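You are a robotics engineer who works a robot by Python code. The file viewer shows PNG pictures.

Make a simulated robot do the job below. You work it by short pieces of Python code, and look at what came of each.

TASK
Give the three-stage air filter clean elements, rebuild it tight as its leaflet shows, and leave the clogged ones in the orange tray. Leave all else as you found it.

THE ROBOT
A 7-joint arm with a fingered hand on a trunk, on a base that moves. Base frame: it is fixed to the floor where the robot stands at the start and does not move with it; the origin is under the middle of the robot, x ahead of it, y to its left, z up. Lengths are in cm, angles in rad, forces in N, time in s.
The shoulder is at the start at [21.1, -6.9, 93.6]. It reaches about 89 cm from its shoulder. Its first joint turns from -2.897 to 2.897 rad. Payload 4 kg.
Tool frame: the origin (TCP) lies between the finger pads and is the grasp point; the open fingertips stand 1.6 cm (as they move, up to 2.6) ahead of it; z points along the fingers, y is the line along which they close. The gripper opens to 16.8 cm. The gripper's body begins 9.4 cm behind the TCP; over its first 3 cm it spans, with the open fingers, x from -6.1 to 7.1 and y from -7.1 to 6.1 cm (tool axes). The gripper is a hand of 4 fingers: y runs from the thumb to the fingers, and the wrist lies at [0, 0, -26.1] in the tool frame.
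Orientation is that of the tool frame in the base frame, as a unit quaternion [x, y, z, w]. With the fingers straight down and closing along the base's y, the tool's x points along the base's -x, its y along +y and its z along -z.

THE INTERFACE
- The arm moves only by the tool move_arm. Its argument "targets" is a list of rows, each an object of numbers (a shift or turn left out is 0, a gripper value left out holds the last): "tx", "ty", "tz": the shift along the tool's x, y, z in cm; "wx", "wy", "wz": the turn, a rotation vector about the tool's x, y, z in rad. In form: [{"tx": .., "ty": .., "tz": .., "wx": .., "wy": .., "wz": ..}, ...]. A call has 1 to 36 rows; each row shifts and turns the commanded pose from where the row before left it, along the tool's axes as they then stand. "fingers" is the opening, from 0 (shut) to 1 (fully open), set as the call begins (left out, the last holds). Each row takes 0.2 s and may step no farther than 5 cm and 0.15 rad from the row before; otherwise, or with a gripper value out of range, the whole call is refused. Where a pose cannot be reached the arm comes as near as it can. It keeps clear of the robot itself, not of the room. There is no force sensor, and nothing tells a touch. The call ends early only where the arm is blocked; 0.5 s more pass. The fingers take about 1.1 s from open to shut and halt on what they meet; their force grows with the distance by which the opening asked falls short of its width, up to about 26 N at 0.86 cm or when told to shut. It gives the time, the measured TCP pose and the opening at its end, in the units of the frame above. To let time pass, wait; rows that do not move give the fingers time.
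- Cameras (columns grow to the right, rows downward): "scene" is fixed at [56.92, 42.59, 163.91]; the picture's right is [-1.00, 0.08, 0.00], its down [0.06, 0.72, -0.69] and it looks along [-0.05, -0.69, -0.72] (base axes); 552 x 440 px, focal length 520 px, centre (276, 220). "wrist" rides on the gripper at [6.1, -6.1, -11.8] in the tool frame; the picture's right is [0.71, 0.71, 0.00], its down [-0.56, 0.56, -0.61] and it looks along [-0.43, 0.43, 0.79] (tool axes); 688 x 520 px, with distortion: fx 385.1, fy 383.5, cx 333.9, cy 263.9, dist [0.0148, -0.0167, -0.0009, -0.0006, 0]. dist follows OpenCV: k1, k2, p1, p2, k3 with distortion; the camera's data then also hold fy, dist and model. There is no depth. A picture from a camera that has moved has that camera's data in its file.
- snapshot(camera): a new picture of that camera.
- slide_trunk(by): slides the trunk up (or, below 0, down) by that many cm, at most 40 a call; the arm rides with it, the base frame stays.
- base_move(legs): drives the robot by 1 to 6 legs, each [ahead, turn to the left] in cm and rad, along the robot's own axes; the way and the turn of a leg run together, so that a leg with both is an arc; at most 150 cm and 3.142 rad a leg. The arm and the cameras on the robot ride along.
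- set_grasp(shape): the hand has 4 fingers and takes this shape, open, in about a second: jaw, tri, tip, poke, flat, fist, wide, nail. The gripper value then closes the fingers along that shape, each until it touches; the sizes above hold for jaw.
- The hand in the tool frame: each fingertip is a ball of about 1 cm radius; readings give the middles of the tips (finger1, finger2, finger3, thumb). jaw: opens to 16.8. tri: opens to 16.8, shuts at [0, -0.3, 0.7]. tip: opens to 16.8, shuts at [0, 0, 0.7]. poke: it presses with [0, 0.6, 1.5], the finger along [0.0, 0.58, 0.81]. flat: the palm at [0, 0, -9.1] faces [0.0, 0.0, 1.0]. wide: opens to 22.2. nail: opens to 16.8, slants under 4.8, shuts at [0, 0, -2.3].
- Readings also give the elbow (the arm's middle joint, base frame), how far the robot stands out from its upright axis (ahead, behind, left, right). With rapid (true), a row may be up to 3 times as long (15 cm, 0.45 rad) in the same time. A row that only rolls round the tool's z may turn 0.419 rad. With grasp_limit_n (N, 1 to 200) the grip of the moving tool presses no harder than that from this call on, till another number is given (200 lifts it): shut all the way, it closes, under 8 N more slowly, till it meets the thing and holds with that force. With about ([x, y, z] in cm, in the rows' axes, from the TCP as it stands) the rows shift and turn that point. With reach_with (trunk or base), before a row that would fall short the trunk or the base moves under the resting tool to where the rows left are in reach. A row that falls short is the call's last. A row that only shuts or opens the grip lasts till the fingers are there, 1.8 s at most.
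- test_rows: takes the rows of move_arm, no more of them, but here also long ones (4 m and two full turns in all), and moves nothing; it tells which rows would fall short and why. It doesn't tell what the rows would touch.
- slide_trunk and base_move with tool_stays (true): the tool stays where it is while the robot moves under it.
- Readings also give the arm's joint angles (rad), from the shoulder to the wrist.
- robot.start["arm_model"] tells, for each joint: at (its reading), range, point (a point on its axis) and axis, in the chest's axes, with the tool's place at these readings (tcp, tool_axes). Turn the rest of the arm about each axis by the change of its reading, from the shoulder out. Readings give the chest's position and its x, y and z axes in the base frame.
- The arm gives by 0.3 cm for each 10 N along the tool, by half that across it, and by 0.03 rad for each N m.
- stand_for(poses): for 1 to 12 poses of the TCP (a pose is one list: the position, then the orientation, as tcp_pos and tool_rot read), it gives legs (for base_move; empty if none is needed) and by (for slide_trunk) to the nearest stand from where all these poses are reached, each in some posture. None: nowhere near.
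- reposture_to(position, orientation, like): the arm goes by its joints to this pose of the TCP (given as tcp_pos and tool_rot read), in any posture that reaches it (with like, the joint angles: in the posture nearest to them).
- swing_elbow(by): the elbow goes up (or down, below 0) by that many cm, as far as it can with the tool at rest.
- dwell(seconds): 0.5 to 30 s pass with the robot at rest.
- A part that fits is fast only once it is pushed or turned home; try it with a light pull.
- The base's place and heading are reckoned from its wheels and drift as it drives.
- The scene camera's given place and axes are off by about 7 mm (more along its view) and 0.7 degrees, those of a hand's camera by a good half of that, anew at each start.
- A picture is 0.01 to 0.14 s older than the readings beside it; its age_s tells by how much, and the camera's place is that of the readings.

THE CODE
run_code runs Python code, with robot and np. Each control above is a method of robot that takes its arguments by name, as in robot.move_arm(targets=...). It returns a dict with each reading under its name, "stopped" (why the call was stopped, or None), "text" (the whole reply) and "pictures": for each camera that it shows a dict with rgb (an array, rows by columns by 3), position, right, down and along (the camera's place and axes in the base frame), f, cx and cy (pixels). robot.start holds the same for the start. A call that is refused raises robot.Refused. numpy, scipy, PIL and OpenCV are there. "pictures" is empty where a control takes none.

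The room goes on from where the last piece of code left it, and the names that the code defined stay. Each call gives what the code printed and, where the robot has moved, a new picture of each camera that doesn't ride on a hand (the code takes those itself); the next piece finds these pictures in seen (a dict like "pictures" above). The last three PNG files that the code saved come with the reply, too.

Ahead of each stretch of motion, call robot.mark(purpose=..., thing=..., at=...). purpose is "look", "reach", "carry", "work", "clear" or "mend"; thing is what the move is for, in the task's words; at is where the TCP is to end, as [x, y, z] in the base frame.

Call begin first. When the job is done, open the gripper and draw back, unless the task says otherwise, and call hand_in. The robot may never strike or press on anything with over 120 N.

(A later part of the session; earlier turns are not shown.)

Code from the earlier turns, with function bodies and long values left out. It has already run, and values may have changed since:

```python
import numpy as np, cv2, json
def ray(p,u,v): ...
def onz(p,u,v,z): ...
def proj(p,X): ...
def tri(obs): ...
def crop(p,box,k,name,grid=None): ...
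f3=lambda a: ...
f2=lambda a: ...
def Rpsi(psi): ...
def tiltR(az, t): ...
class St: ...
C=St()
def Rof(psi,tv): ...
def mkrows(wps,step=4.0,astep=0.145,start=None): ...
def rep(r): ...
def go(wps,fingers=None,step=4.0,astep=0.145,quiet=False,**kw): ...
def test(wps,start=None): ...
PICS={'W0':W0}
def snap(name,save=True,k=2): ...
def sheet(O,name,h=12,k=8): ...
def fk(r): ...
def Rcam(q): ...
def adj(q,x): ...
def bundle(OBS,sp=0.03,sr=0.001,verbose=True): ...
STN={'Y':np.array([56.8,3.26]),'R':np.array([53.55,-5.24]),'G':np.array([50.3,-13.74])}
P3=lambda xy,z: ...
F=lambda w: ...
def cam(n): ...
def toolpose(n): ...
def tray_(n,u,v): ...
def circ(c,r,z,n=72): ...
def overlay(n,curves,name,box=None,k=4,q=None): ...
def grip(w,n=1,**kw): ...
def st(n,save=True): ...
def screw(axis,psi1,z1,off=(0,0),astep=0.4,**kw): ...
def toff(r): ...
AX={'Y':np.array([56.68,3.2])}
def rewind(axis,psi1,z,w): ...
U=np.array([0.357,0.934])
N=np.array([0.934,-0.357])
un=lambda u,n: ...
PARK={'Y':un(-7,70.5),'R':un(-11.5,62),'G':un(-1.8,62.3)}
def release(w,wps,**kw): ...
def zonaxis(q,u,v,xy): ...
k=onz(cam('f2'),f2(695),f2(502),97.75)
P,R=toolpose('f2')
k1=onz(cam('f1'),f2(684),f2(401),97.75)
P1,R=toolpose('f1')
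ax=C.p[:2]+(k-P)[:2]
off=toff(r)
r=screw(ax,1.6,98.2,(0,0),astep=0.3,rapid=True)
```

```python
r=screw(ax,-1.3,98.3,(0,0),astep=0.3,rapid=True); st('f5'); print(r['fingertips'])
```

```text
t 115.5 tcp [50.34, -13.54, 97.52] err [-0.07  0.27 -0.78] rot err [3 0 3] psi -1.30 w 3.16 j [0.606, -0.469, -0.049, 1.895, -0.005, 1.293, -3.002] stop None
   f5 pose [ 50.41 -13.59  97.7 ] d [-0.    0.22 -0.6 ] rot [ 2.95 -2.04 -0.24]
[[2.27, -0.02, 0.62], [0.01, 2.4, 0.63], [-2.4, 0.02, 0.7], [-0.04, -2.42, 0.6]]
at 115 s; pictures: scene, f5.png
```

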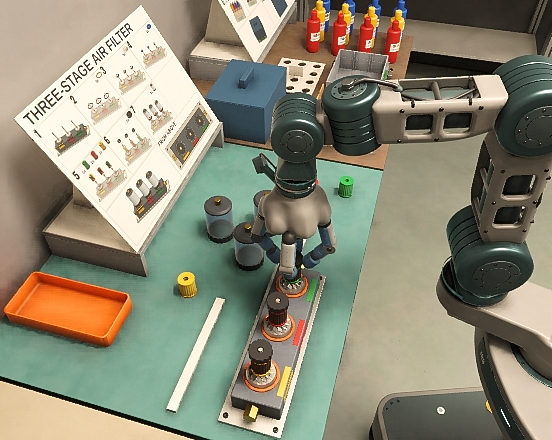

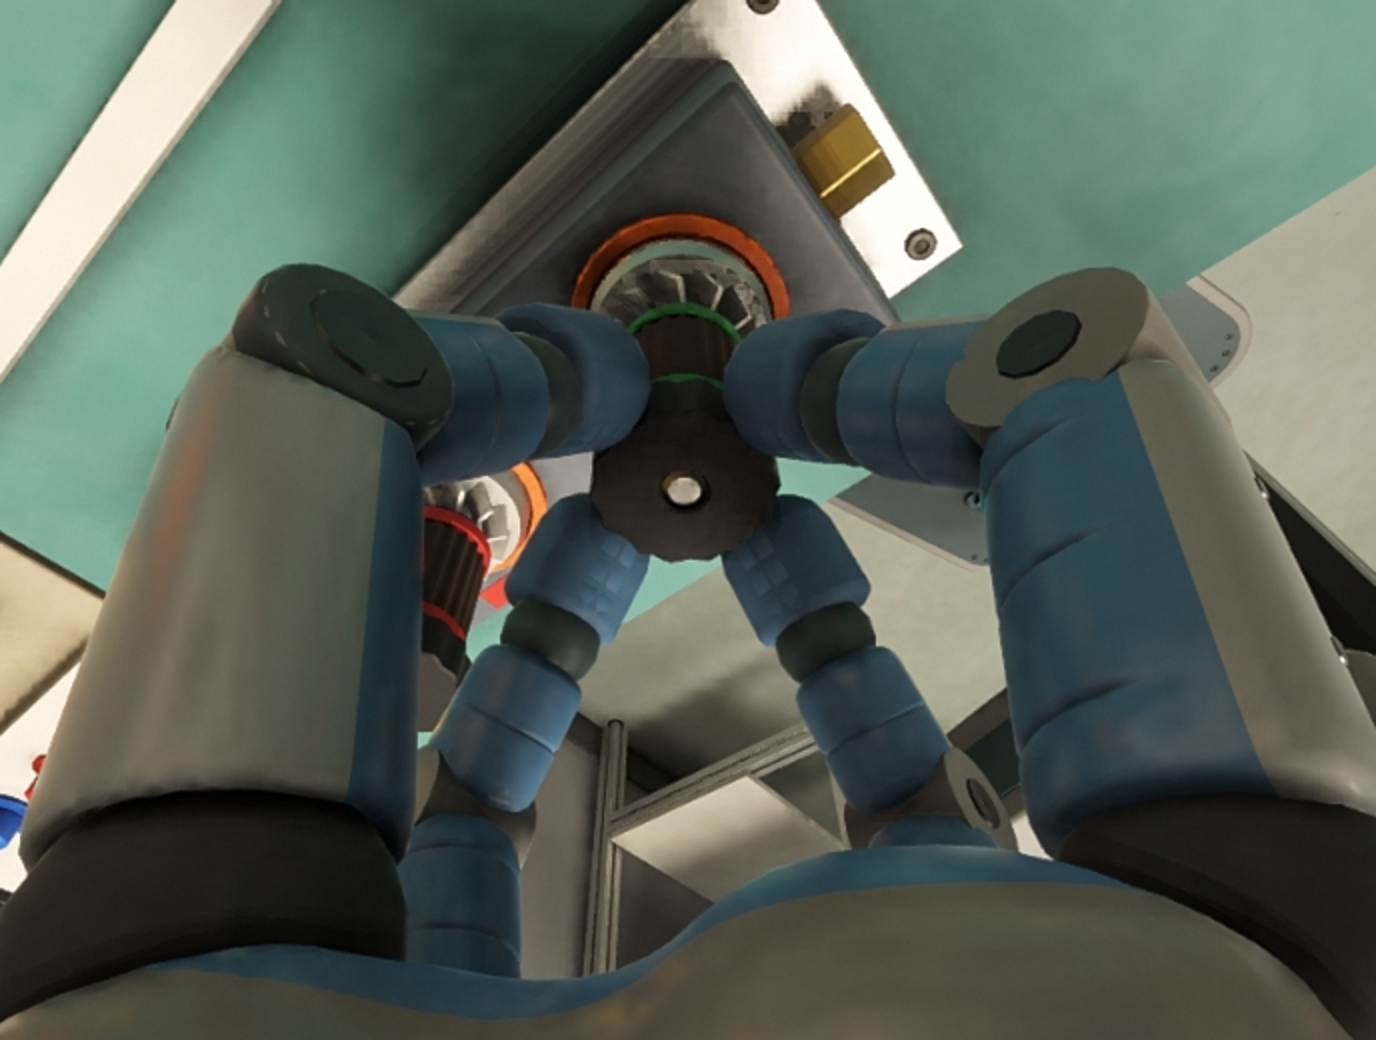

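```python
ax=np.array([50.43,-13.8])
rewind(ax,-1.3+2*np.pi,98.05,4.5)
r=grip(0); off=toff(r); print(off); P0=st('f6',False); z0=r['tcp_pos'][2]
for ps,z in ((1.9,98.45),(0.3,98.48),(-1.3,98.5)):
    r=screw(ax,ps,z,(0,0),astep=0.3,rapid=True); P=st('f7')
    rise=(r['tcp_pos'][2]-z0+P[2]-P0[2])/2; print('rise',rise)
    if rise>0.27: print('free'); break
```

```text
t 120.2 tcp [50.32, -13.66, 97.62] err [-0.11  0.14 -0.43] rot err [ 0 -3  6] psi 4.98 w 4.58 j [-0.258, 0.826, 0.047, 1.78, -0.003, 1.316, 2.855] stop None
t 121.3 tcp [50.32, -13.7, 97.64] err [-0.11  0.1  -0.41] rot err [-2 -4  3] psi 4.98 w 3.3 j [-0.257, 0.824, 0.047, 1.78, -0.002, 1.316, 2.848] stop None
  tips [[2.41, -0.01, 0.66], [0.0, 2.6, 0.66], [-2.72, 0.06, 0.73], [0.01, -2.66, 0.72]]
[-0.16 -0.03]
   f6 pose [ 50.33 -13.68  97.99] d [-0.1   0.12 -0.06] rot [0.39 1.33 0.72]
t 124.0 tcp [50.33, -13.42, 97.77] err [-0.1   0.38 -0.68] rot err [ 0  0 -7] psi 1.90 w 3.23 j [0.122, 0.271, -0.082, 1.92, -0.002, 1.302, -0.068] stop None
   f7 pose [ 50.36 -13.33  97.91] d [-0.07  0.47 -0.54] rot [-0.32 -0.82  7.47]
rise 0.02352295975799734
t 125.6 tcp [50.15, -13.6, 97.76] err [-0.28  0.2  -0.72] rot err [ 3  4 -1] psi 0.30 w 3.23 j [0.363, -0.106, -0.093, 1.932, 0.007, 1.306, -1.534] stop None
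   f7 pose [ 50.15 -13.54  97.96] d [-0.28  0.26 -0.52] rot [-2.07  4.02  1.33]
rise 0.04620619446240681
t 127.3 tcp [50.3, -13.59, 97.74] err [-0.13  0.21 -0.76] rot err [-3  0  3] psi -1.30 w 3.22 j [0.604, -0.466, -0.047, 1.881, 0.002, 1.311, -3.007] stop None
   f7 pose [ 50.32 -13.73  98.  ] d [-0.11  0.07 -0.5 ] rot [ 2.63  3.36 -1.52]
rise 0.05780441068383624
at 127 s; pictures: scene, f7.png
```

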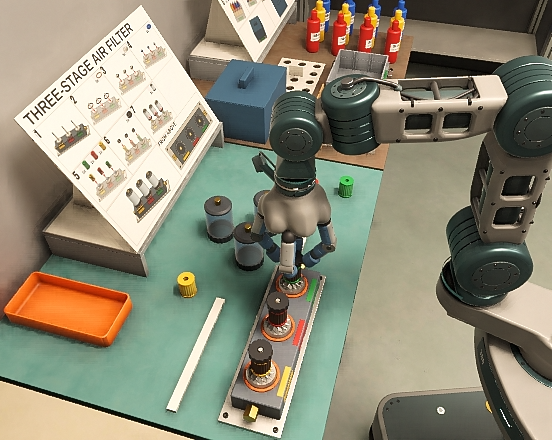

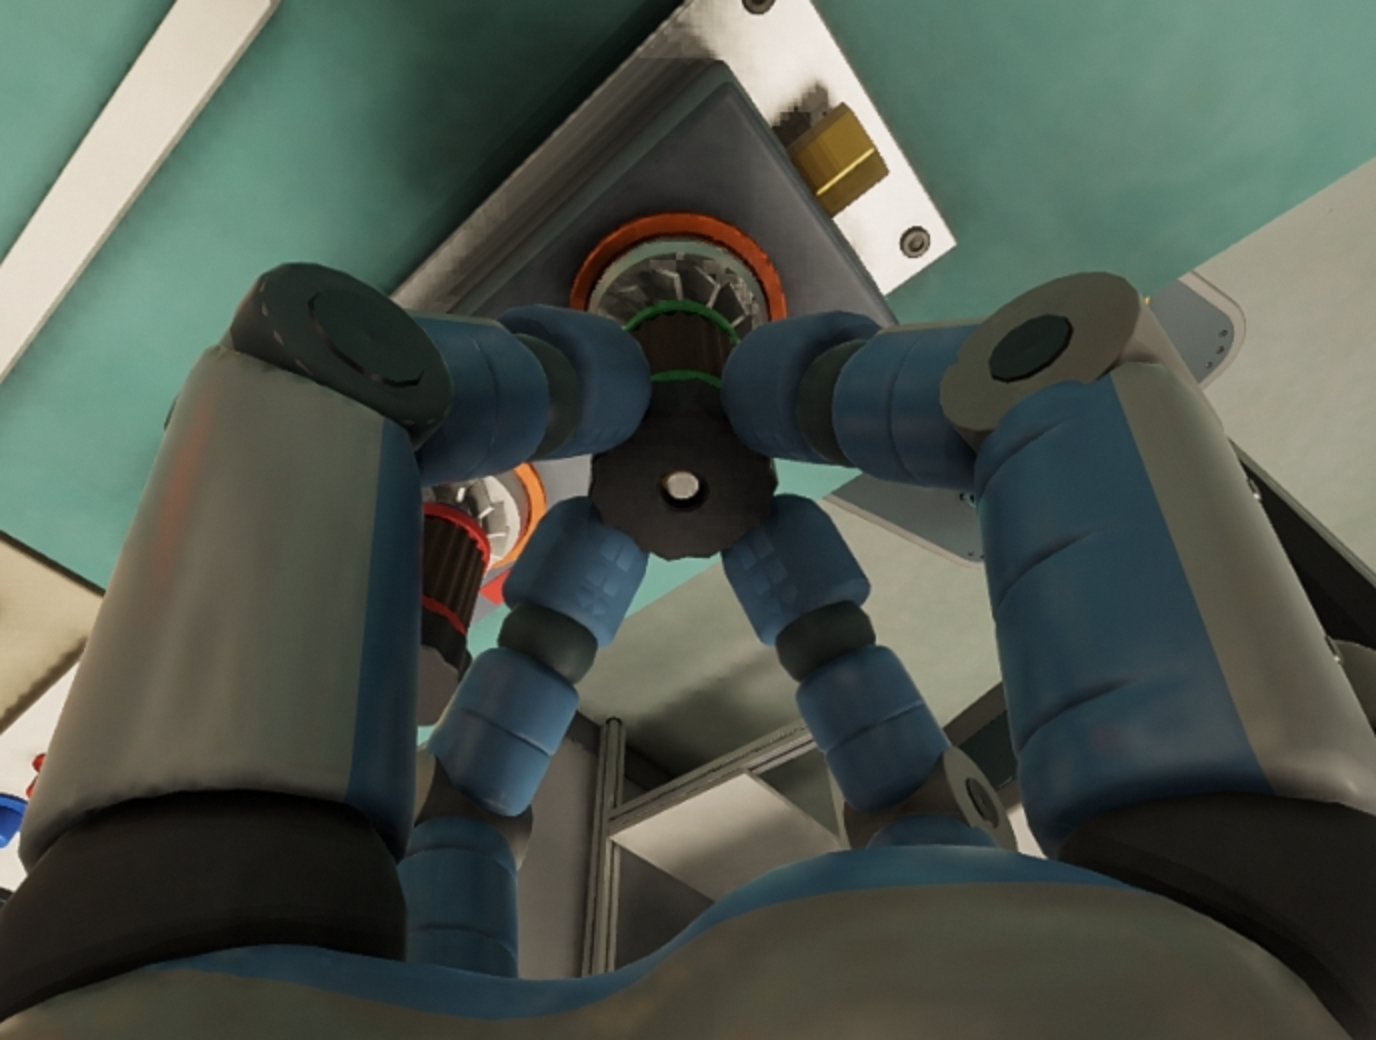

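```python
print(test([(P3(ax,98.5),-1.8)]))
r=screw(ax,-1.8,98.5,(0,0),astep=0.13); P=st('f8')
print('rise',(r['tcp_pos'][2]-z0+P[2]-P0[2])/2)
```

```text
every row is in reach
fingertips at the last pose, as now bent (base frame): [[50.8, -15.7, 97.6], [47.9, -14.1, 97.6], [49.7, -11.2, 97.6], [52.6, -13.1, 97.6]]
t 128.9 tcp [50.3, -13.75, 97.79] err [-0.13  0.05 -0.71] rot err [-2  1 -2] psi -1.80 w 3.14 j [1.74, -1.747, 0.66, 0.908, -0.337, 1.574, -3.028] stop None
   f8 pose [ 50.39 -13.81  97.89] d [-0.04 -0.01 -0.61] rot [1.18 3.14 2.55]
rise 0.024974044445563948
at 129 s; pictures: scene, f8.png
```

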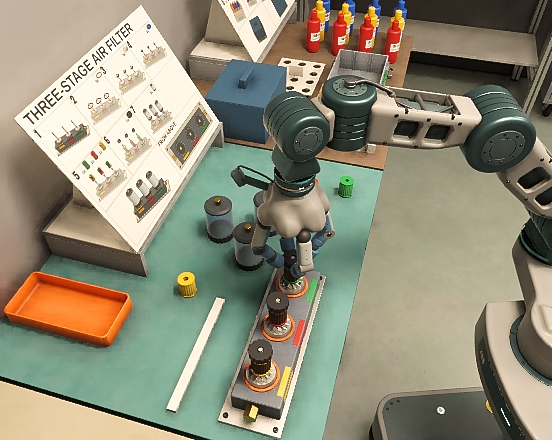

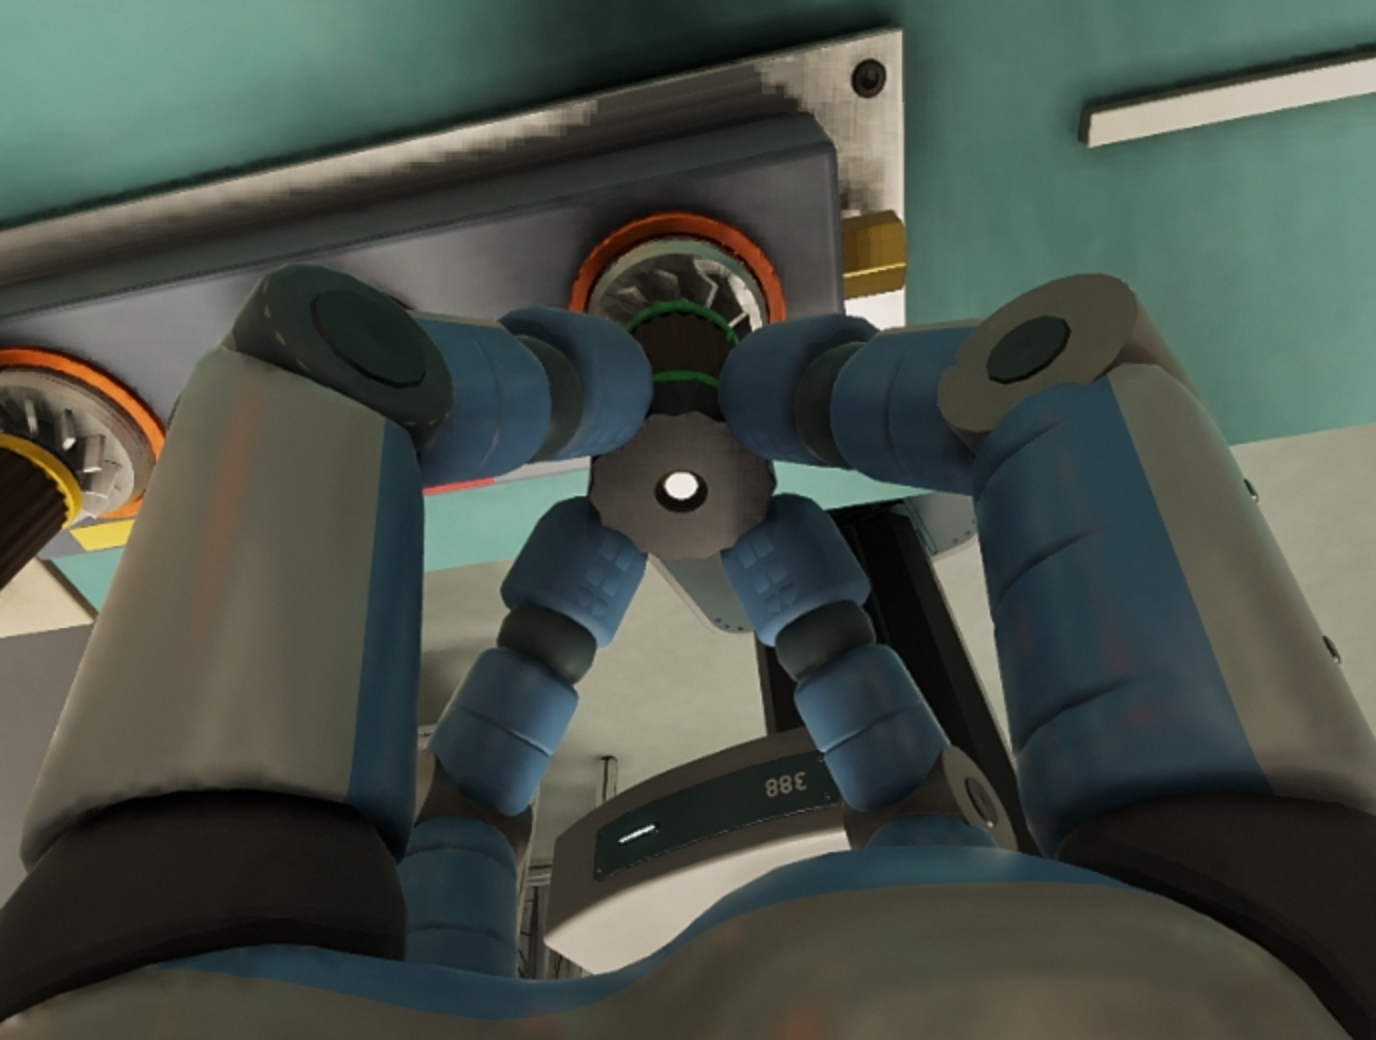

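```python
rewind(ax,-1.8+2*np.pi+0.5236,98.15,4.5)
r=grip(0); off=toff(r); print(off); P0=st('f9',False); z0=r['tcp_pos'][2]
for ps,z in ((3.2,98.58),(1.6,98.6),(0.0,98.62),(-1.6,98.65)):
    r=screw(ax,ps,z,(0,0),astep=0.3,rapid=True); P=st('f10')
    rise=(r['tcp_pos'][2]-z0+P[2]-P0[2])/2; print('rise',rise)
    if rise>0.27: print('free'); break
```

```text
t 133.8 tcp [50.35, -13.53, 97.84] err [-0.08  0.27 -0.31] rot err [-1 -6  8] psi 5.01 w 4.45 j [1.477, -1.709, 0.654, 0.913, 1.257, 1.574, 2.419] stop None
t 135.0 tcp [50.31, -13.66, 97.76] err [-0.12  0.14 -0.39] rot err [-2 -1  4] psi 5.01 w 2.95 j [1.477, -1.709, 0.656, 0.915, 1.255, 1.574, 2.414] stop None
  tips [[2.3, -0.07, 0.54], [-0.05, 2.5, 0.59], [-2.41, -0.03, 0.62], [-0.04, -2.25, 0.74]]
[-0.06  0.12]
   f9 pose [ 50.48 -13.66  97.84] d [ 0.05  0.14 -0.31] rot [ 3.38  0.2  -2.32]
t 136.9 tcp [50.41, -13.38, 97.79] err [-0.02  0.42 -0.79] rot err [-2 -2  0] psi 3.20 w 2.97 j [1.7, -1.84, 0.644, 0.929, 0.487, 1.569, 1.285] stop None
   f10 pose [ 50.38 -13.52  98.07] d [-0.05  0.28 -0.51] rot [-1.11  2.45 -0.73]
rise 0.13277630121670114
t 138.7 tcp [50.25, -13.52, 97.88] err [-0.18  0.28 -0.72] rot err [ 0 -3 -1] psi 1.60 w 2.95 j [1.752, -1.775, 0.658, 0.906, -0.251, 1.58, 0.302] stop None
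   f10 pose [ 50.35 -13.38  97.97] d [-0.08  0.42 -0.63] rot [-2.07  1.28  3.07]
rise 0.12436534149794198
t 140.4 tcp [50.28, -13.63, 97.94] err [-0.15  0.17 -0.68] rot err [2 8 2] psi 0.00 w 2.88 j [1.557, -1.484, 0.635, 0.941, -0.977, 1.571, -0.665] stop None
   f10 pose [ 50.29 -13.69  98.12] d [-0.14  0.11 -0.5 ] rot [-0.29  5.96 -0.32]
rise 0.2326128337972051
t 142.1 tcp [50.3, -13.6, 98.36] err [-0.13  0.2  -0.29] rot err [ 0  3 -2] psi -1.60 w 2.88 j [1.435, -1.333, 0.614, 0.955, -1.248, 1.571, -2.026] stop None
   f10 pose [ 50.46 -13.59  98.56] d [ 0.03  0.21 -0.09] rot [-0.9   0.45  2.27]
rise 0.6603906306096619
free
at 142 s; pictures: scene, f10.png
```

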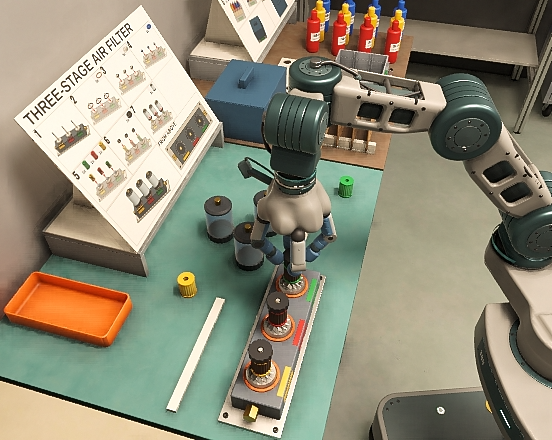

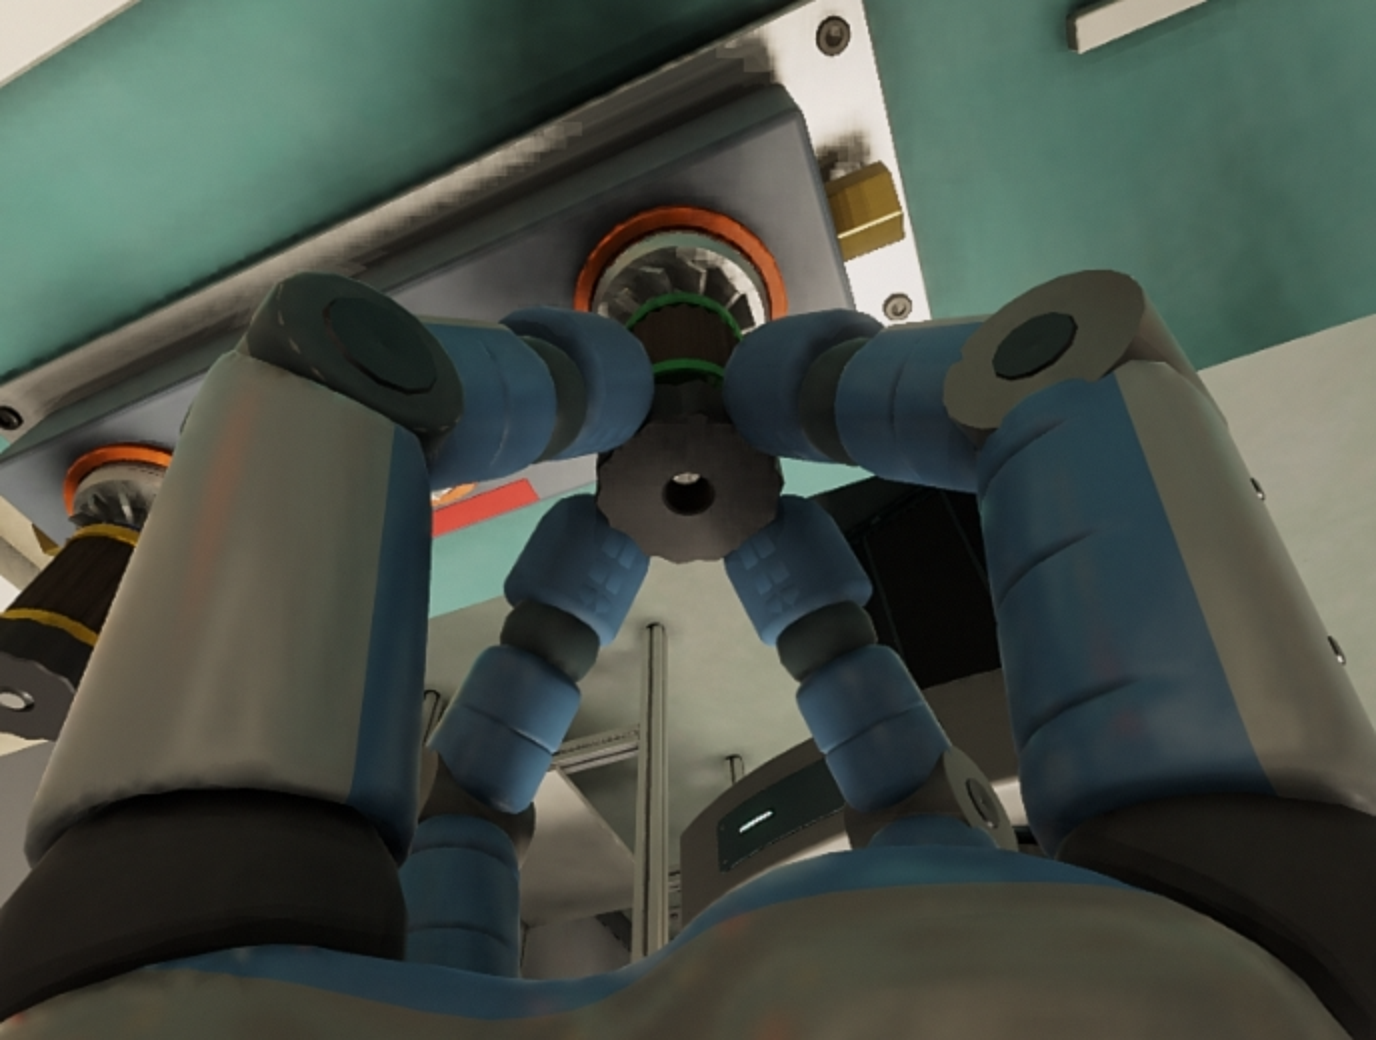

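```python
for n,uv in (('a2',(1112,200)),('a2',(1087,181)),('e6',(92,354)),('e6',(58,330)),('c2',(499,237)),('c2',(510,195)),('f4',(910,535)),('d0',(489,208)),('d0',(480,163))):
    X=onz(cam(n),f2(uv[0]),f2(uv[1]),85.75); print(n,round(X[:2]@U,2),round(X[:2]@N,2))
print(tri([(cam('a2'),f2(824),f2(531)),(cam('a3'),f2(1101),f2(310)),(cam('c2'),f2(510),f2(195)),(cam('d0'),f2(480),f2(163))]))
print(tri([(cam('a2'),f2(803),f2(520)),(cam('a3'),f2(1067),f2(325)),(cam('c2'),f2(499),f2(237)),(cam('d0'),f2(489),f2(208))]))
OFF=np.array([0.08,-0.2])
NP={'G':un(14,64.5)+OFF,'R':un(20.8,64.5)+OFF,'Y':un(27.6,64.5)+OFF}
print(test([(P3(ax,101.5),-1.6),(P3(un(11,61),100),1.2),(P3(NP['G'],91),2.72),(P3(NP['G'],87.3),2.72),(P3(NP['Y'],87.3),2.72)]))
robot.mark(purpose='carry',thing='nut of the carbon (green) stage',at=list(P3(NP['G'],87.3)))
r=go([(P3(ax,100.3),None,None,0.7),(P3(ax,102),-1.3),(P3(un(11,61),100.5),1.2),(P3(NP['G'],93),2.5),(P3(NP['G'],89.5),2.72,None,2)],astep=0.3,rapid=True); st('g1')
```

```text
a2 30.86 65.23
a2 30.88 63.59
e6 31.14 63.59
e6 31.16 65.15
c2 8.94 63.48
c2 8.95 65.08
f4 8.97 65.33
d0 8.94 63.63
d0 8.84 65.18
(array([ 64.08, -15.02,  86.05]), [0.03, 0.03, 0.09, 0.08])
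(array([ 62.63, -14.43,  86.06]), [0.07, 0.06, 0.06, 0.06])
every row is in reach
fingertips at the last pose, as now bent (base frame): [[72.1, 3.6, 86.4], [71.1, 0.4, 86.3], [67.9, 1.7, 86.4], [69.1, 4.8, 86.3]]
t 146.6 tcp [65.17, -9.98, 89.14] err [-0.15  0.17 -0.36] rot err [-2  2  1] psi 2.72 w 2.88 j [0.737, -0.766, 0.635, 1.248, 0.016, 1.255, 1.166] stop None
   g1 pose [ 65.23 -10.02  89.29] d [-0.09  0.13 -0.21] rot [-4.7  -4.59 -1.33]
at 147 s; pictures: scene, g1.png
```

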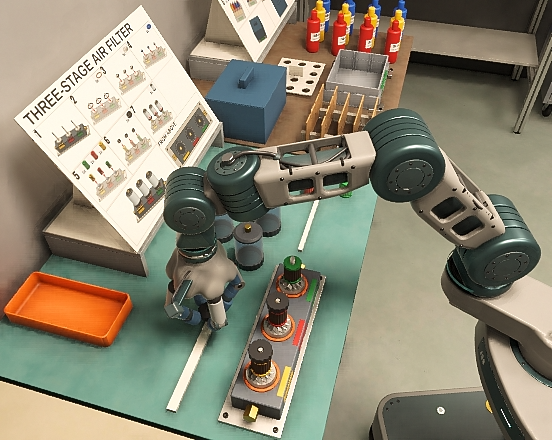

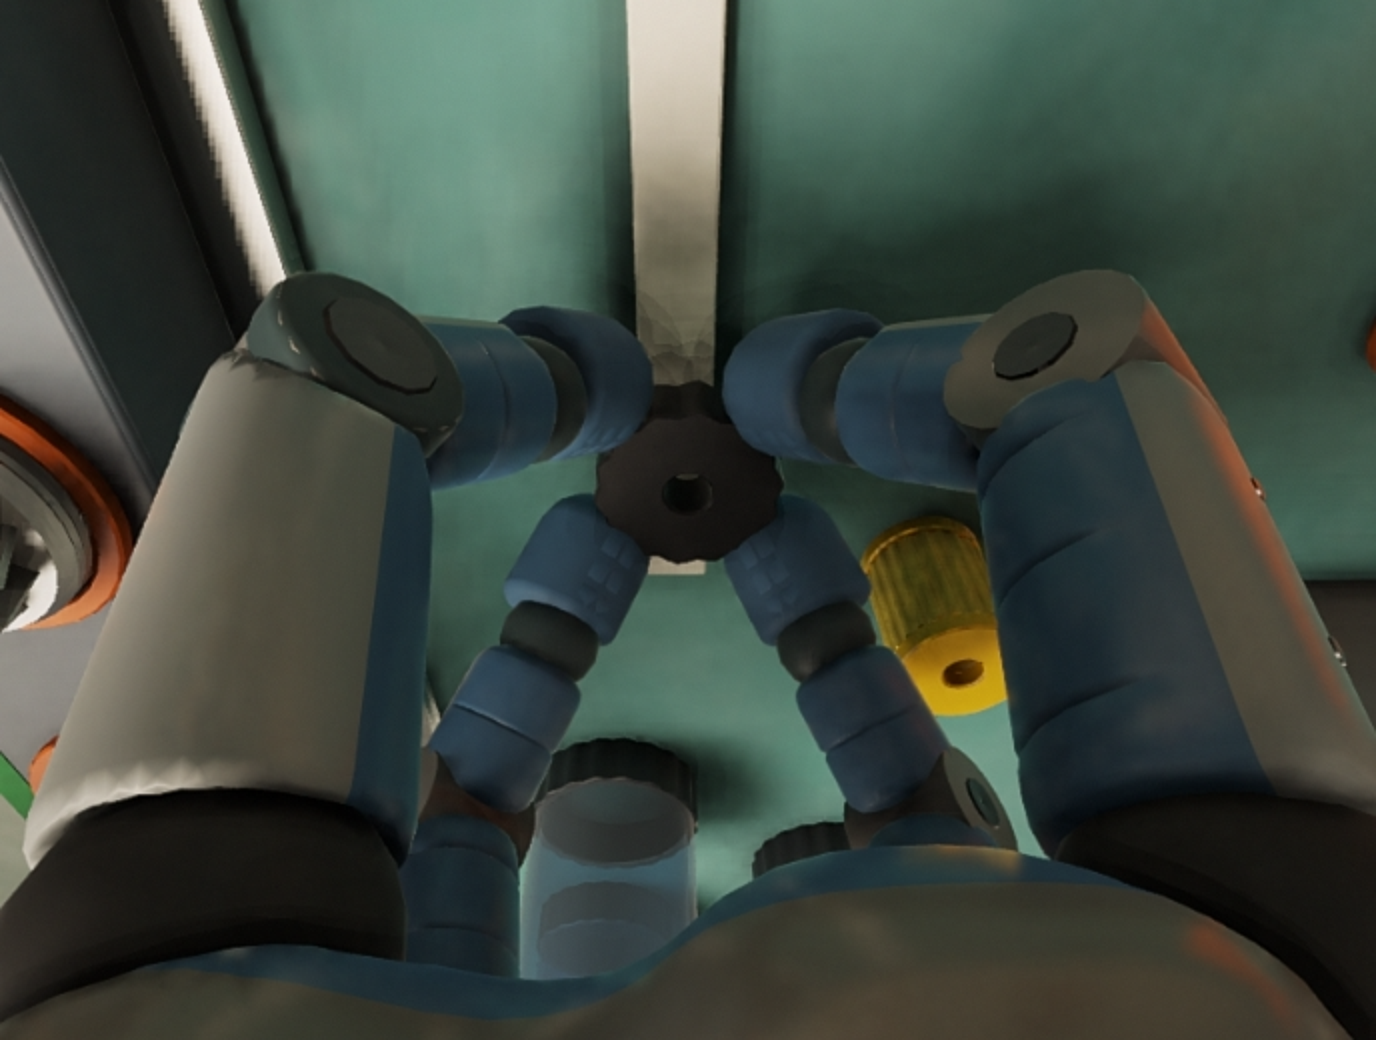

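```python
for k in NP: NP[k]=NP[k]-0.15*N
r=go([(P3(NP['G'],88.3),None),(P3(NP['G'],87.55),None,None,0.4)]); st('g2',False)
robot.mark(purpose='clear',thing='nut of the carbon (green) stage',at=list(P3(NP['G'],92)))
release(4.6,[(P3(NP['G'],91.5),2.72,None,2)],n=1); st('g3')
```

```text
t 147.7 tcp [65.16, -9.82, 87.23] err [-0.02  0.28 -0.32] rot err [-7  3 -3] psi 2.72 w 2.93 j [0.747, -0.778, 0.653, 1.286, 0.012, 1.199, 1.168] stop None
   g2 pose [65.13 -9.81 87.42] d [-0.05  0.29 -0.13] rot [-5.01 -3.31  3.73]
t 149.5 tcp [64.95, -9.93, 91.19] err [-0.23  0.17 -0.31] rot err [-7  3 -3] psi 2.72 w 4.55 j [0.717, -0.744, 0.6, 1.237, 0.017, 1.3, 1.155] stop None
   g3 pose [ 65.05 -10.1   91.29] d [-0.13 -0.   -0.21] rot [-4.5  -4.43  5.56]
at 150 s; pictures: scene, g3.png
```

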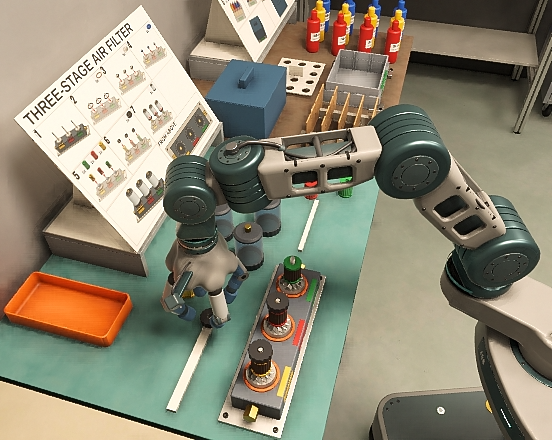

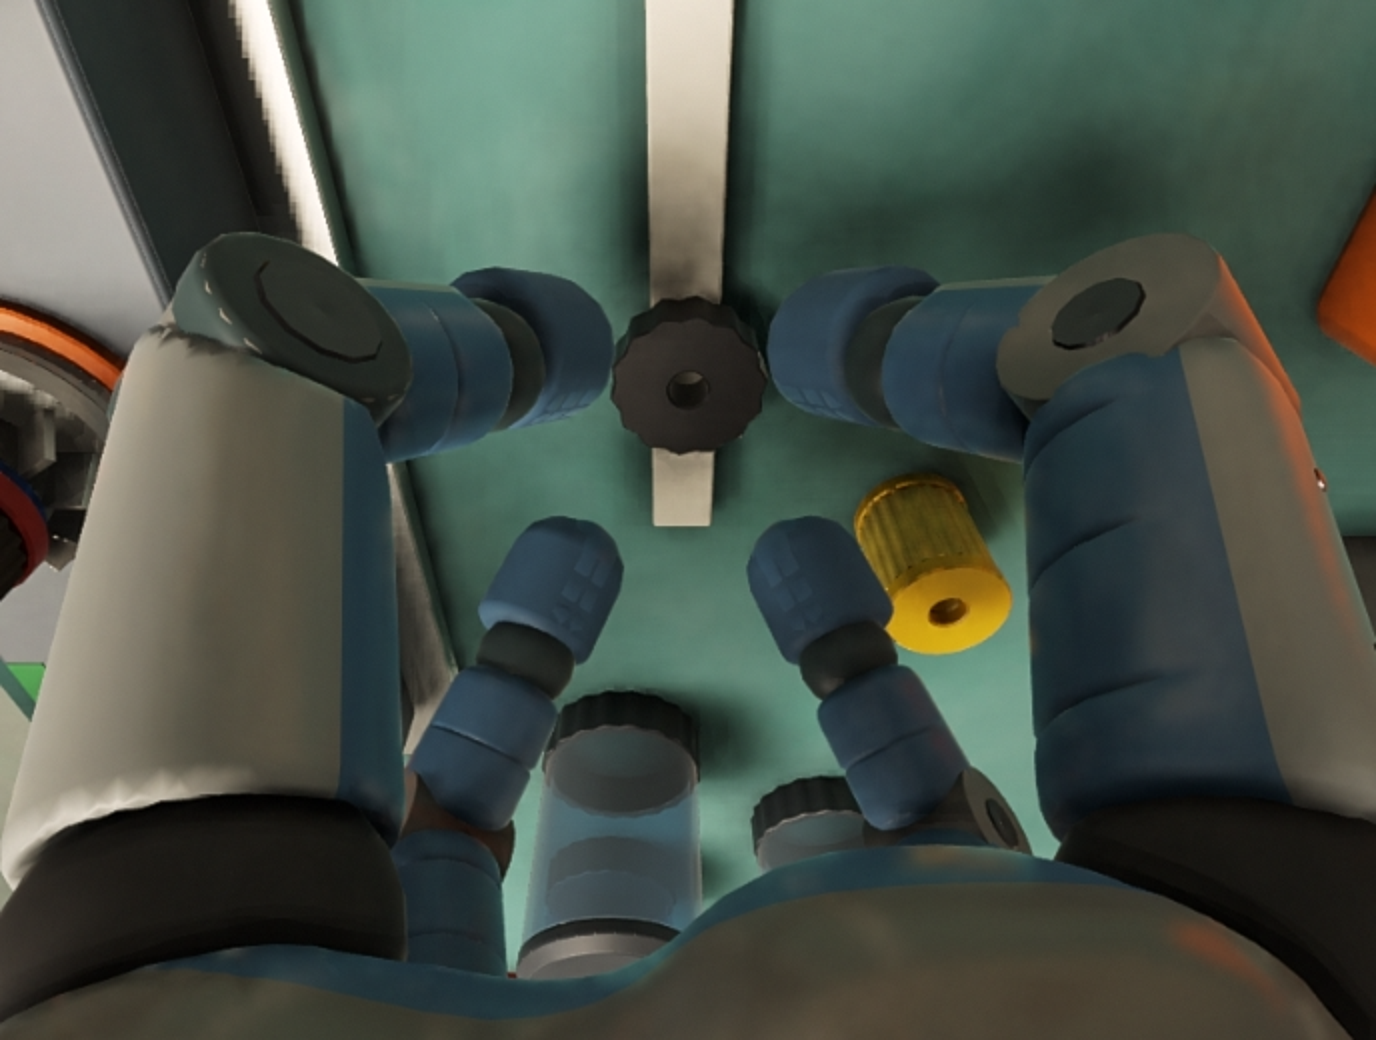

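```python
ax=np.array([53.66,-5.37])
robot.mark(purpose='reach',thing='nut of the fine (red) stage',at=list(P3(ax,97.9)))
r=go([(P3(un(14,62),100.5),3.5),(P3(ax,101.8),4.65),(P3(ax,97.9),4.7,None,1.4)],astep=0.3,rapid=True); st('h1')
robot.mark(purpose='work',thing='nut of the fine (red) stage',at=list(P3(ax,98.6)))
r=grip(0); off=toff(r); print(off); st('h2',False)
r=screw(ax,4.1,97.95,(0,0),astep=0.15)
r=screw(ax,-1.75,98.1,(0,0),astep=0.3,rapid=True); st('h3'); print(r['fingertips'])
```

```text
t 152.2 tcp [53.62, -5.09, 97.39] err [-0.04  0.28 -0.51] rot err [0 3 4] psi 4.70 w 4.52 j [1.412, -1.747, 0.649, 0.923, 0.578, 1.569, 2.889] stop None
   h1 pose [53.77 -5.19 97.63] d [ 0.11  0.18 -0.27] rot [-1.43 -1.26 -3.51]
t 153.8 tcp [53.56, -5.06, 97.47] err [-0.1   0.31 -0.43] rot err [0 0 1] psi 4.70 w 2.95 j [1.41, -1.744, 0.648, 0.927, 0.576, 1.569, 2.887] stop None
  tips [[2.32, -0.03, 0.75], [0.01, 2.49, 0.6], [-2.42, 0.04, 0.57], [-0.06, -2.32, 0.66]]
[-0.05  0.09]
   h2 pose [53.72 -5.12 97.52] d [ 0.06  0.25 -0.38] rot [-0.68  0.73 -0.46]
t 155.0 tcp [53.72, -5.09, 97.32] err [ 0.06  0.28 -0.63] rot err [-2 -4  6] psi 4.10 w 2.95 j [1.443, -1.756, 0.66, 0.909, 0.442, 1.576, 2.405] stop None
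t 159.3 tcp [53.48, -5.1, 97.53] err [-0.18  0.27 -0.57] rot err [-6  2  5] psi -1.75 w 2.94 j [1.218, -1.302, 0.656, 0.918, -1.21, 1.574, -2.026] stop None
   h3 pose [53.6  -5.25 97.85] d [-0.06  0.12 -0.25] rot [-1.16  3.48 -0.23]
[[2.32, -0.03, 0.75], [0.01, 2.49, 0.6], [-2.42, 0.04, 0.57], [-0.06, -2.32, 0.66]]
at 159 s; pictures: scene, h1.png, h3.png
```

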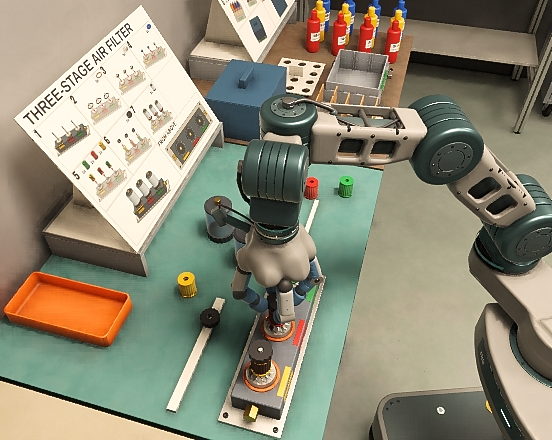

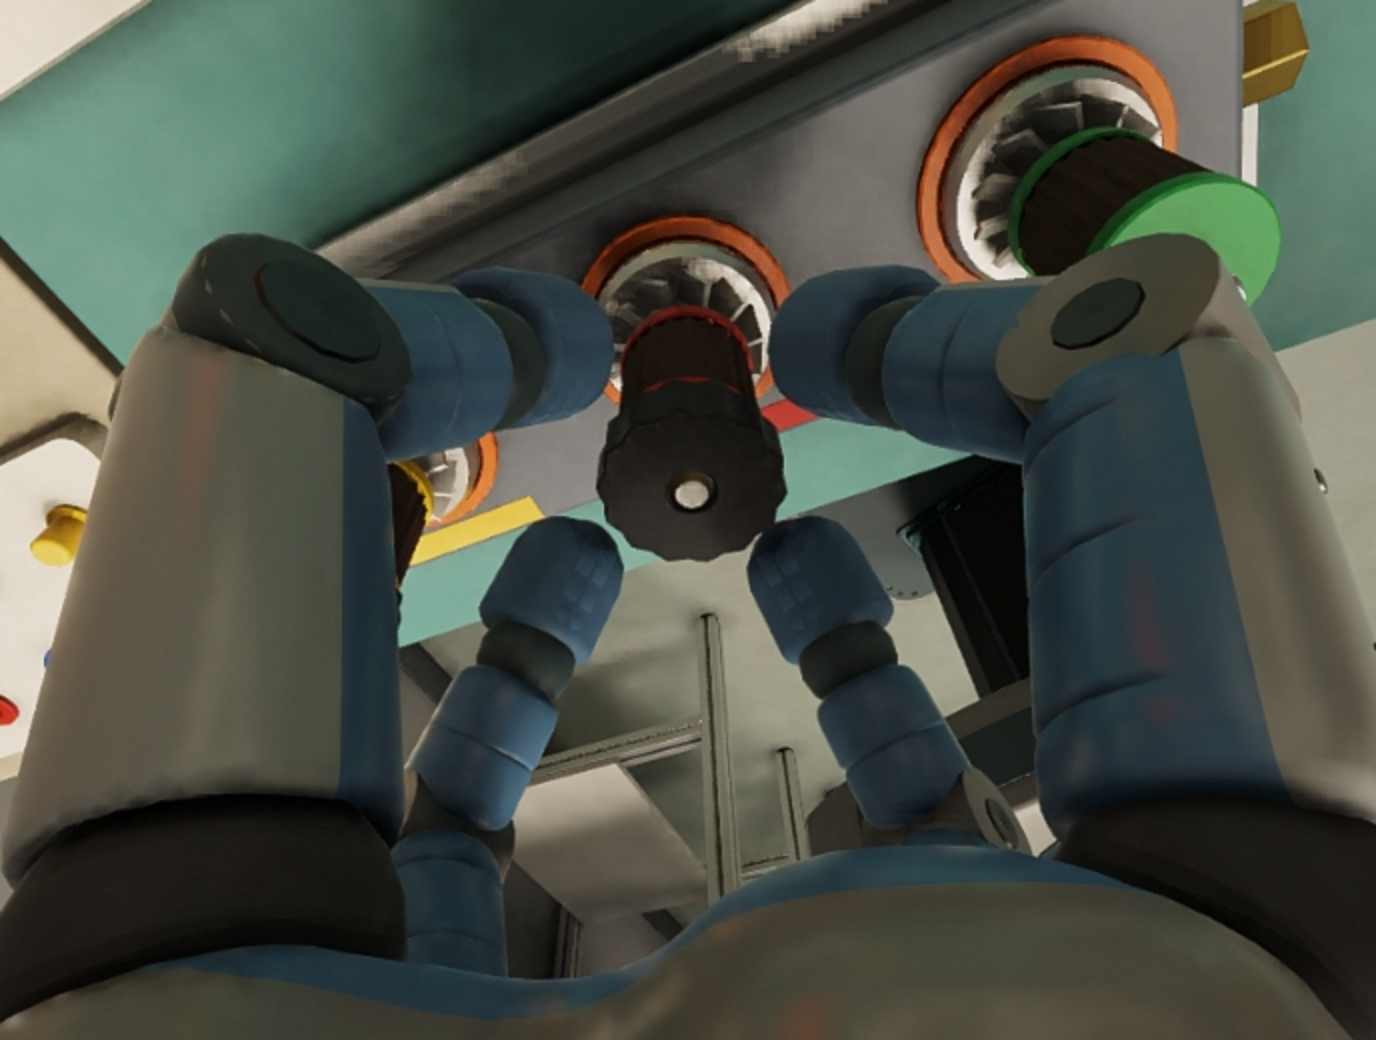

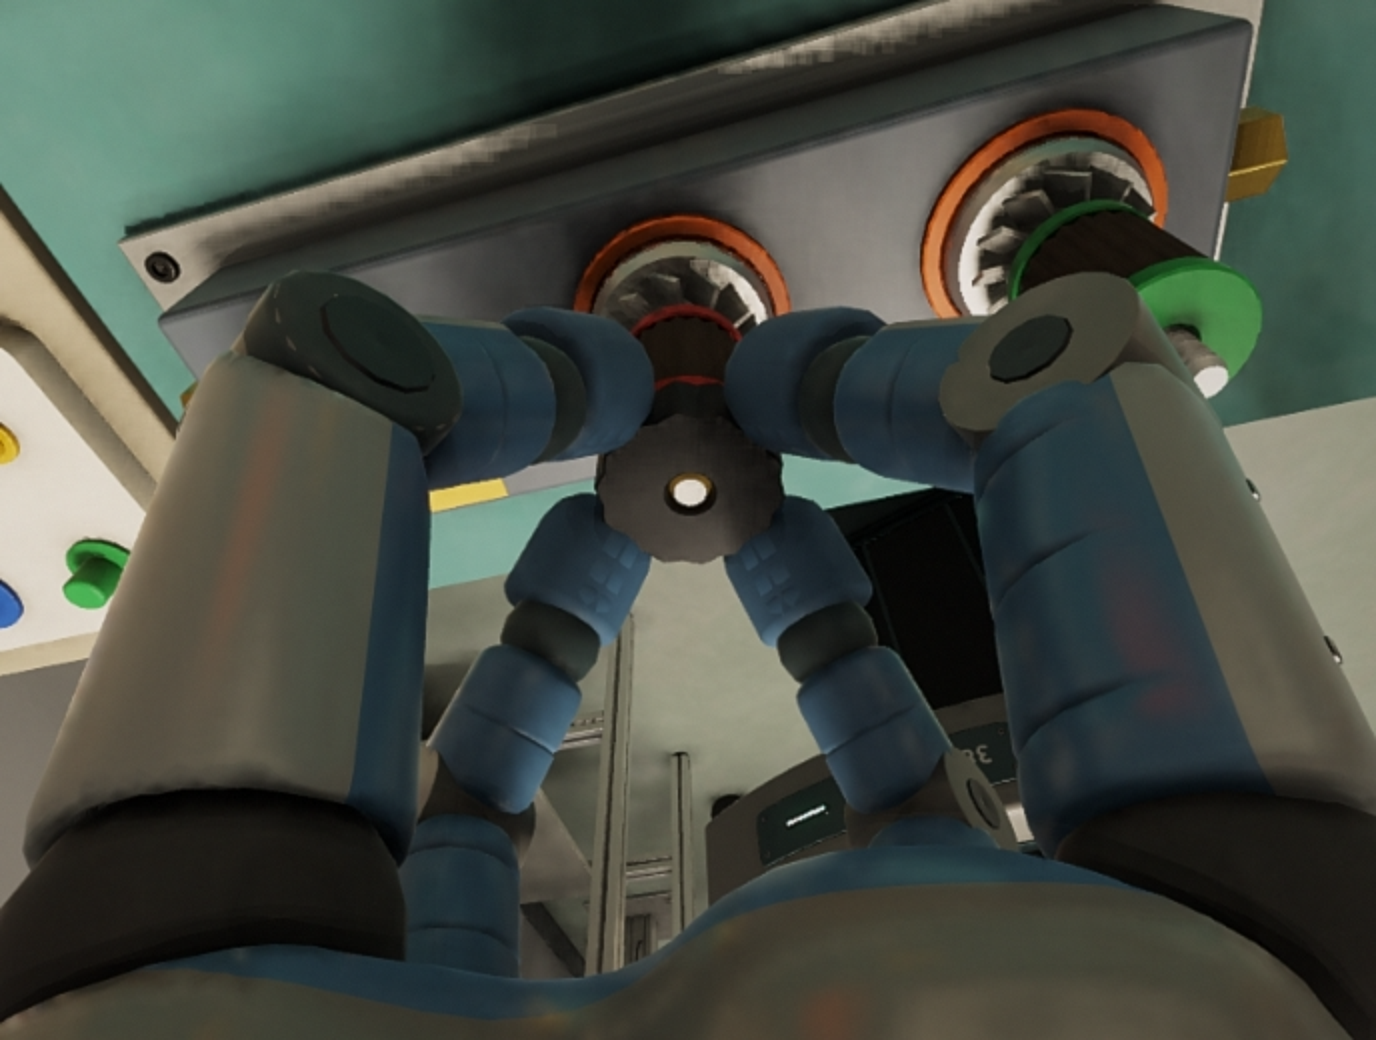

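```python
ax=np.array([53.62,-5.36])
rewind(ax,-1.75+2*np.pi,98.05,4.5); r=grip(0)
r=screw(ax,-1.9,98.25,(0,0),astep=0.3,rapid=True)
rewind(ax,-1.9+2*np.pi+0.5236,98.15,4.5); r=grip(0); P0=st('h4',False); z0=r['tcp_pos'][2]
r=screw(ax,-1.5,98.65,(0,0),astep=0.3,rapid=True); P=st('h5')
print('rise',(r['tcp_pos'][2]-z0+P[2]-P0[2])/2)
```

```text
t 164.1 tcp [53.43, -5.12, 97.66] err [-0.19  0.24 -0.39] rot err [ 2 -1  1] psi 4.53 w 4.62 j [1.21, -1.62, 0.649, 0.922, 1.239, 1.573, 2.135] stop None
t 165.3 tcp [53.44, -5.13, 97.62] err [-0.18  0.23 -0.43] rot err [-1 -2  4] psi 4.53 w 3.2 j [1.208, -1.618, 0.649, 0.922, 1.241, 1.574, 2.135] stop None
  tips [[2.42, -0.02, 0.67], [0.0, 2.41, 0.65], [-2.37, -0.04, 0.52], [0.04, -2.5, 0.62]]
t 170.2 tcp [53.36, -5.15, 97.91] err [-0.26  0.21 -0.34] rot err [ 0  0 -3] psi -1.90 w 3.32 j [1.196, -1.271, 0.635, 0.934, -1.258, 1.571, -2.142] stop None
t 175.9 tcp [53.35, -5.19, 97.83] err [-0.27  0.17 -0.32] rot err [0 0 3] psi 4.91 w 4.56 j [1.222, -1.628, 0.646, 0.927, 1.211, 1.571, 2.536] stop None
t 177.0 tcp [53.41, -5.19, 97.79] err [-0.21  0.17 -0.36] rot err [0 0 3] psi 4.91 w 3.28 j [1.22, -1.628, 0.646, 0.927, 1.211, 1.571, 2.536] stop None
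  tips [[2.41, -0.04, 0.64], [0.0, 2.42, 0.68], [-2.59, -0.09, 0.62], [-0.02, -2.53, 0.65]]
   h4 pose [53.39 -5.12 98.06] d [-0.23  0.24 -0.09] rot [ 0.34  1.61 -4.02]
t 181.9 tcp [53.45, -5.3, 98.35] err [-0.17  0.06 -0.3 ] rot err [ 3 -6  0] psi -1.50 w 3.24 j [1.189, -1.26, 0.632, 0.935, -1.258, 1.567, -1.74] stop None
   h5 pose [53.61 -5.29 98.45] d [-0.01  0.07 -0.2 ] rot [ 4.36 -3.85 -0.88]
rise 0.4733538531563184
at 182 s; pictures: scene, h5.png
```

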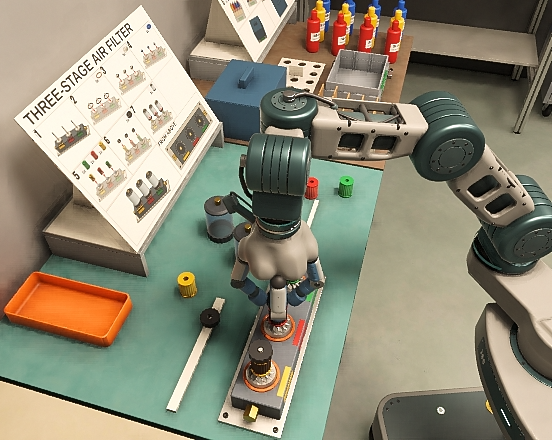

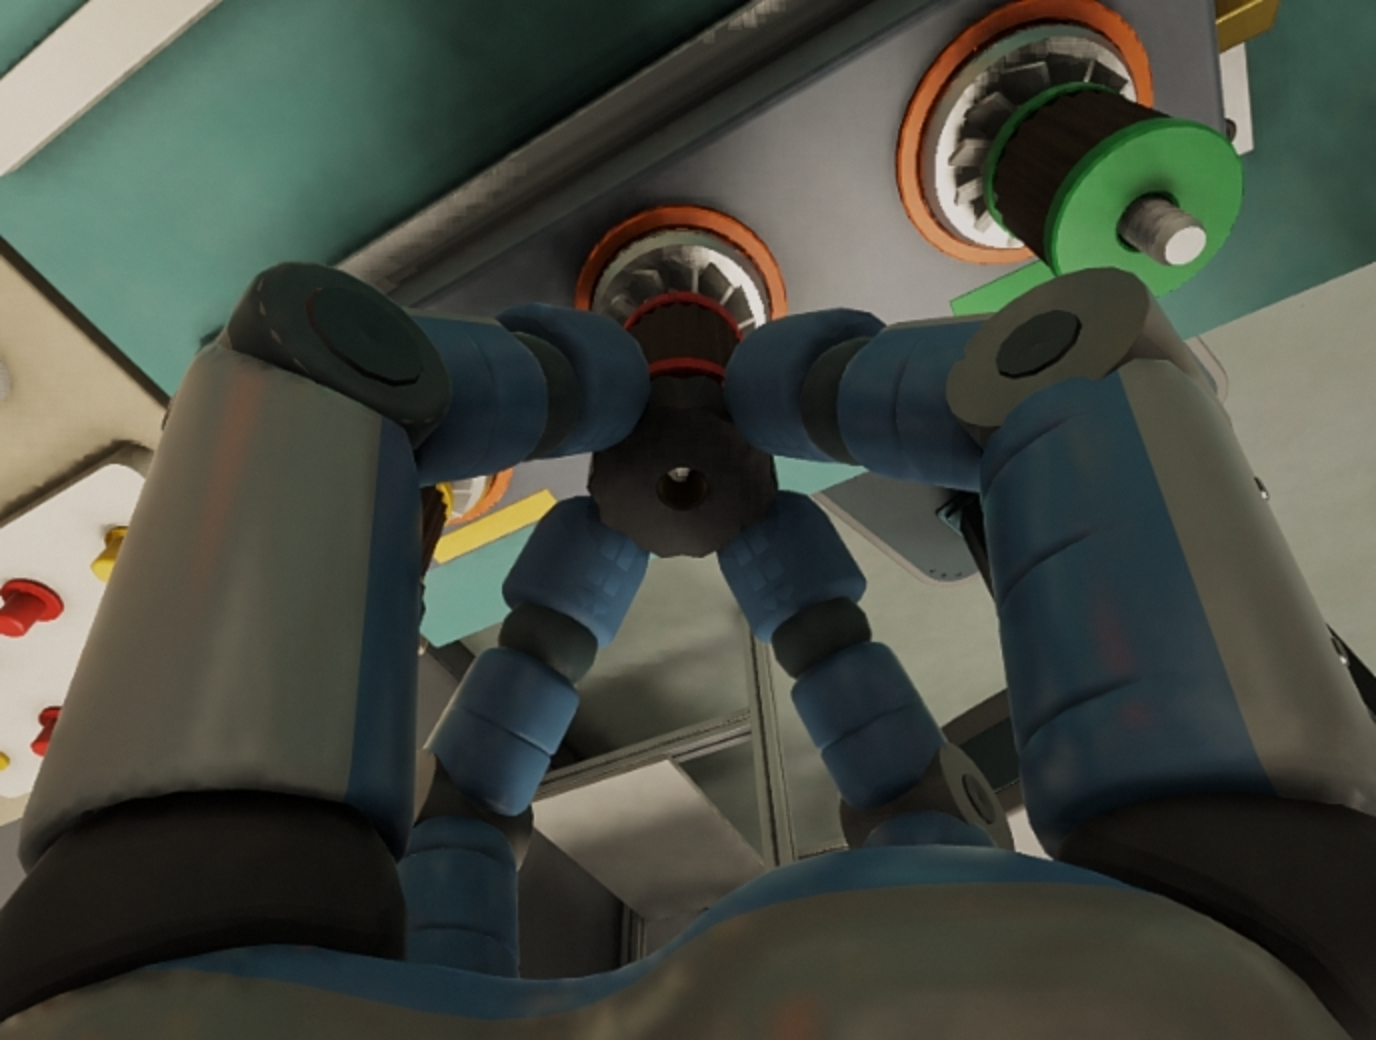

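```python
robot.mark(purpose='carry',thing='nut of the fine (red) stage',at=list(P3(NP['R'],87.6)))
r=go([(P3(ax,100.3),None,None,0.7),(P3(ax,102),-1.2),(P3(un(18.5,61.5),100.8),1.2),(P3(NP['R'],93),2.5),(P3(NP['R'],89.3),2.72,None,2),(P3(NP['R'],88.3),None,None,0.6),(P3(NP['R'],87.6),None,None,0.4)],astep=0.3,rapid=True); st('h6')
```

```text
t 187.0 tcp [67.57, -3.6, 87.09] err [-0.04  0.15 -0.51] rot err [-2  0  4] psi 2.72 w 3.23 j [0.431, -0.506, 0.646, 1.302, 0.009, 1.196, 1.222] stop None
   h6 pose [67.62 -3.6  87.38] d [ 0.01  0.14 -0.22] rot [-3.41  2.47 -4.71]
at 187 s; pictures: scene, h6.png
```

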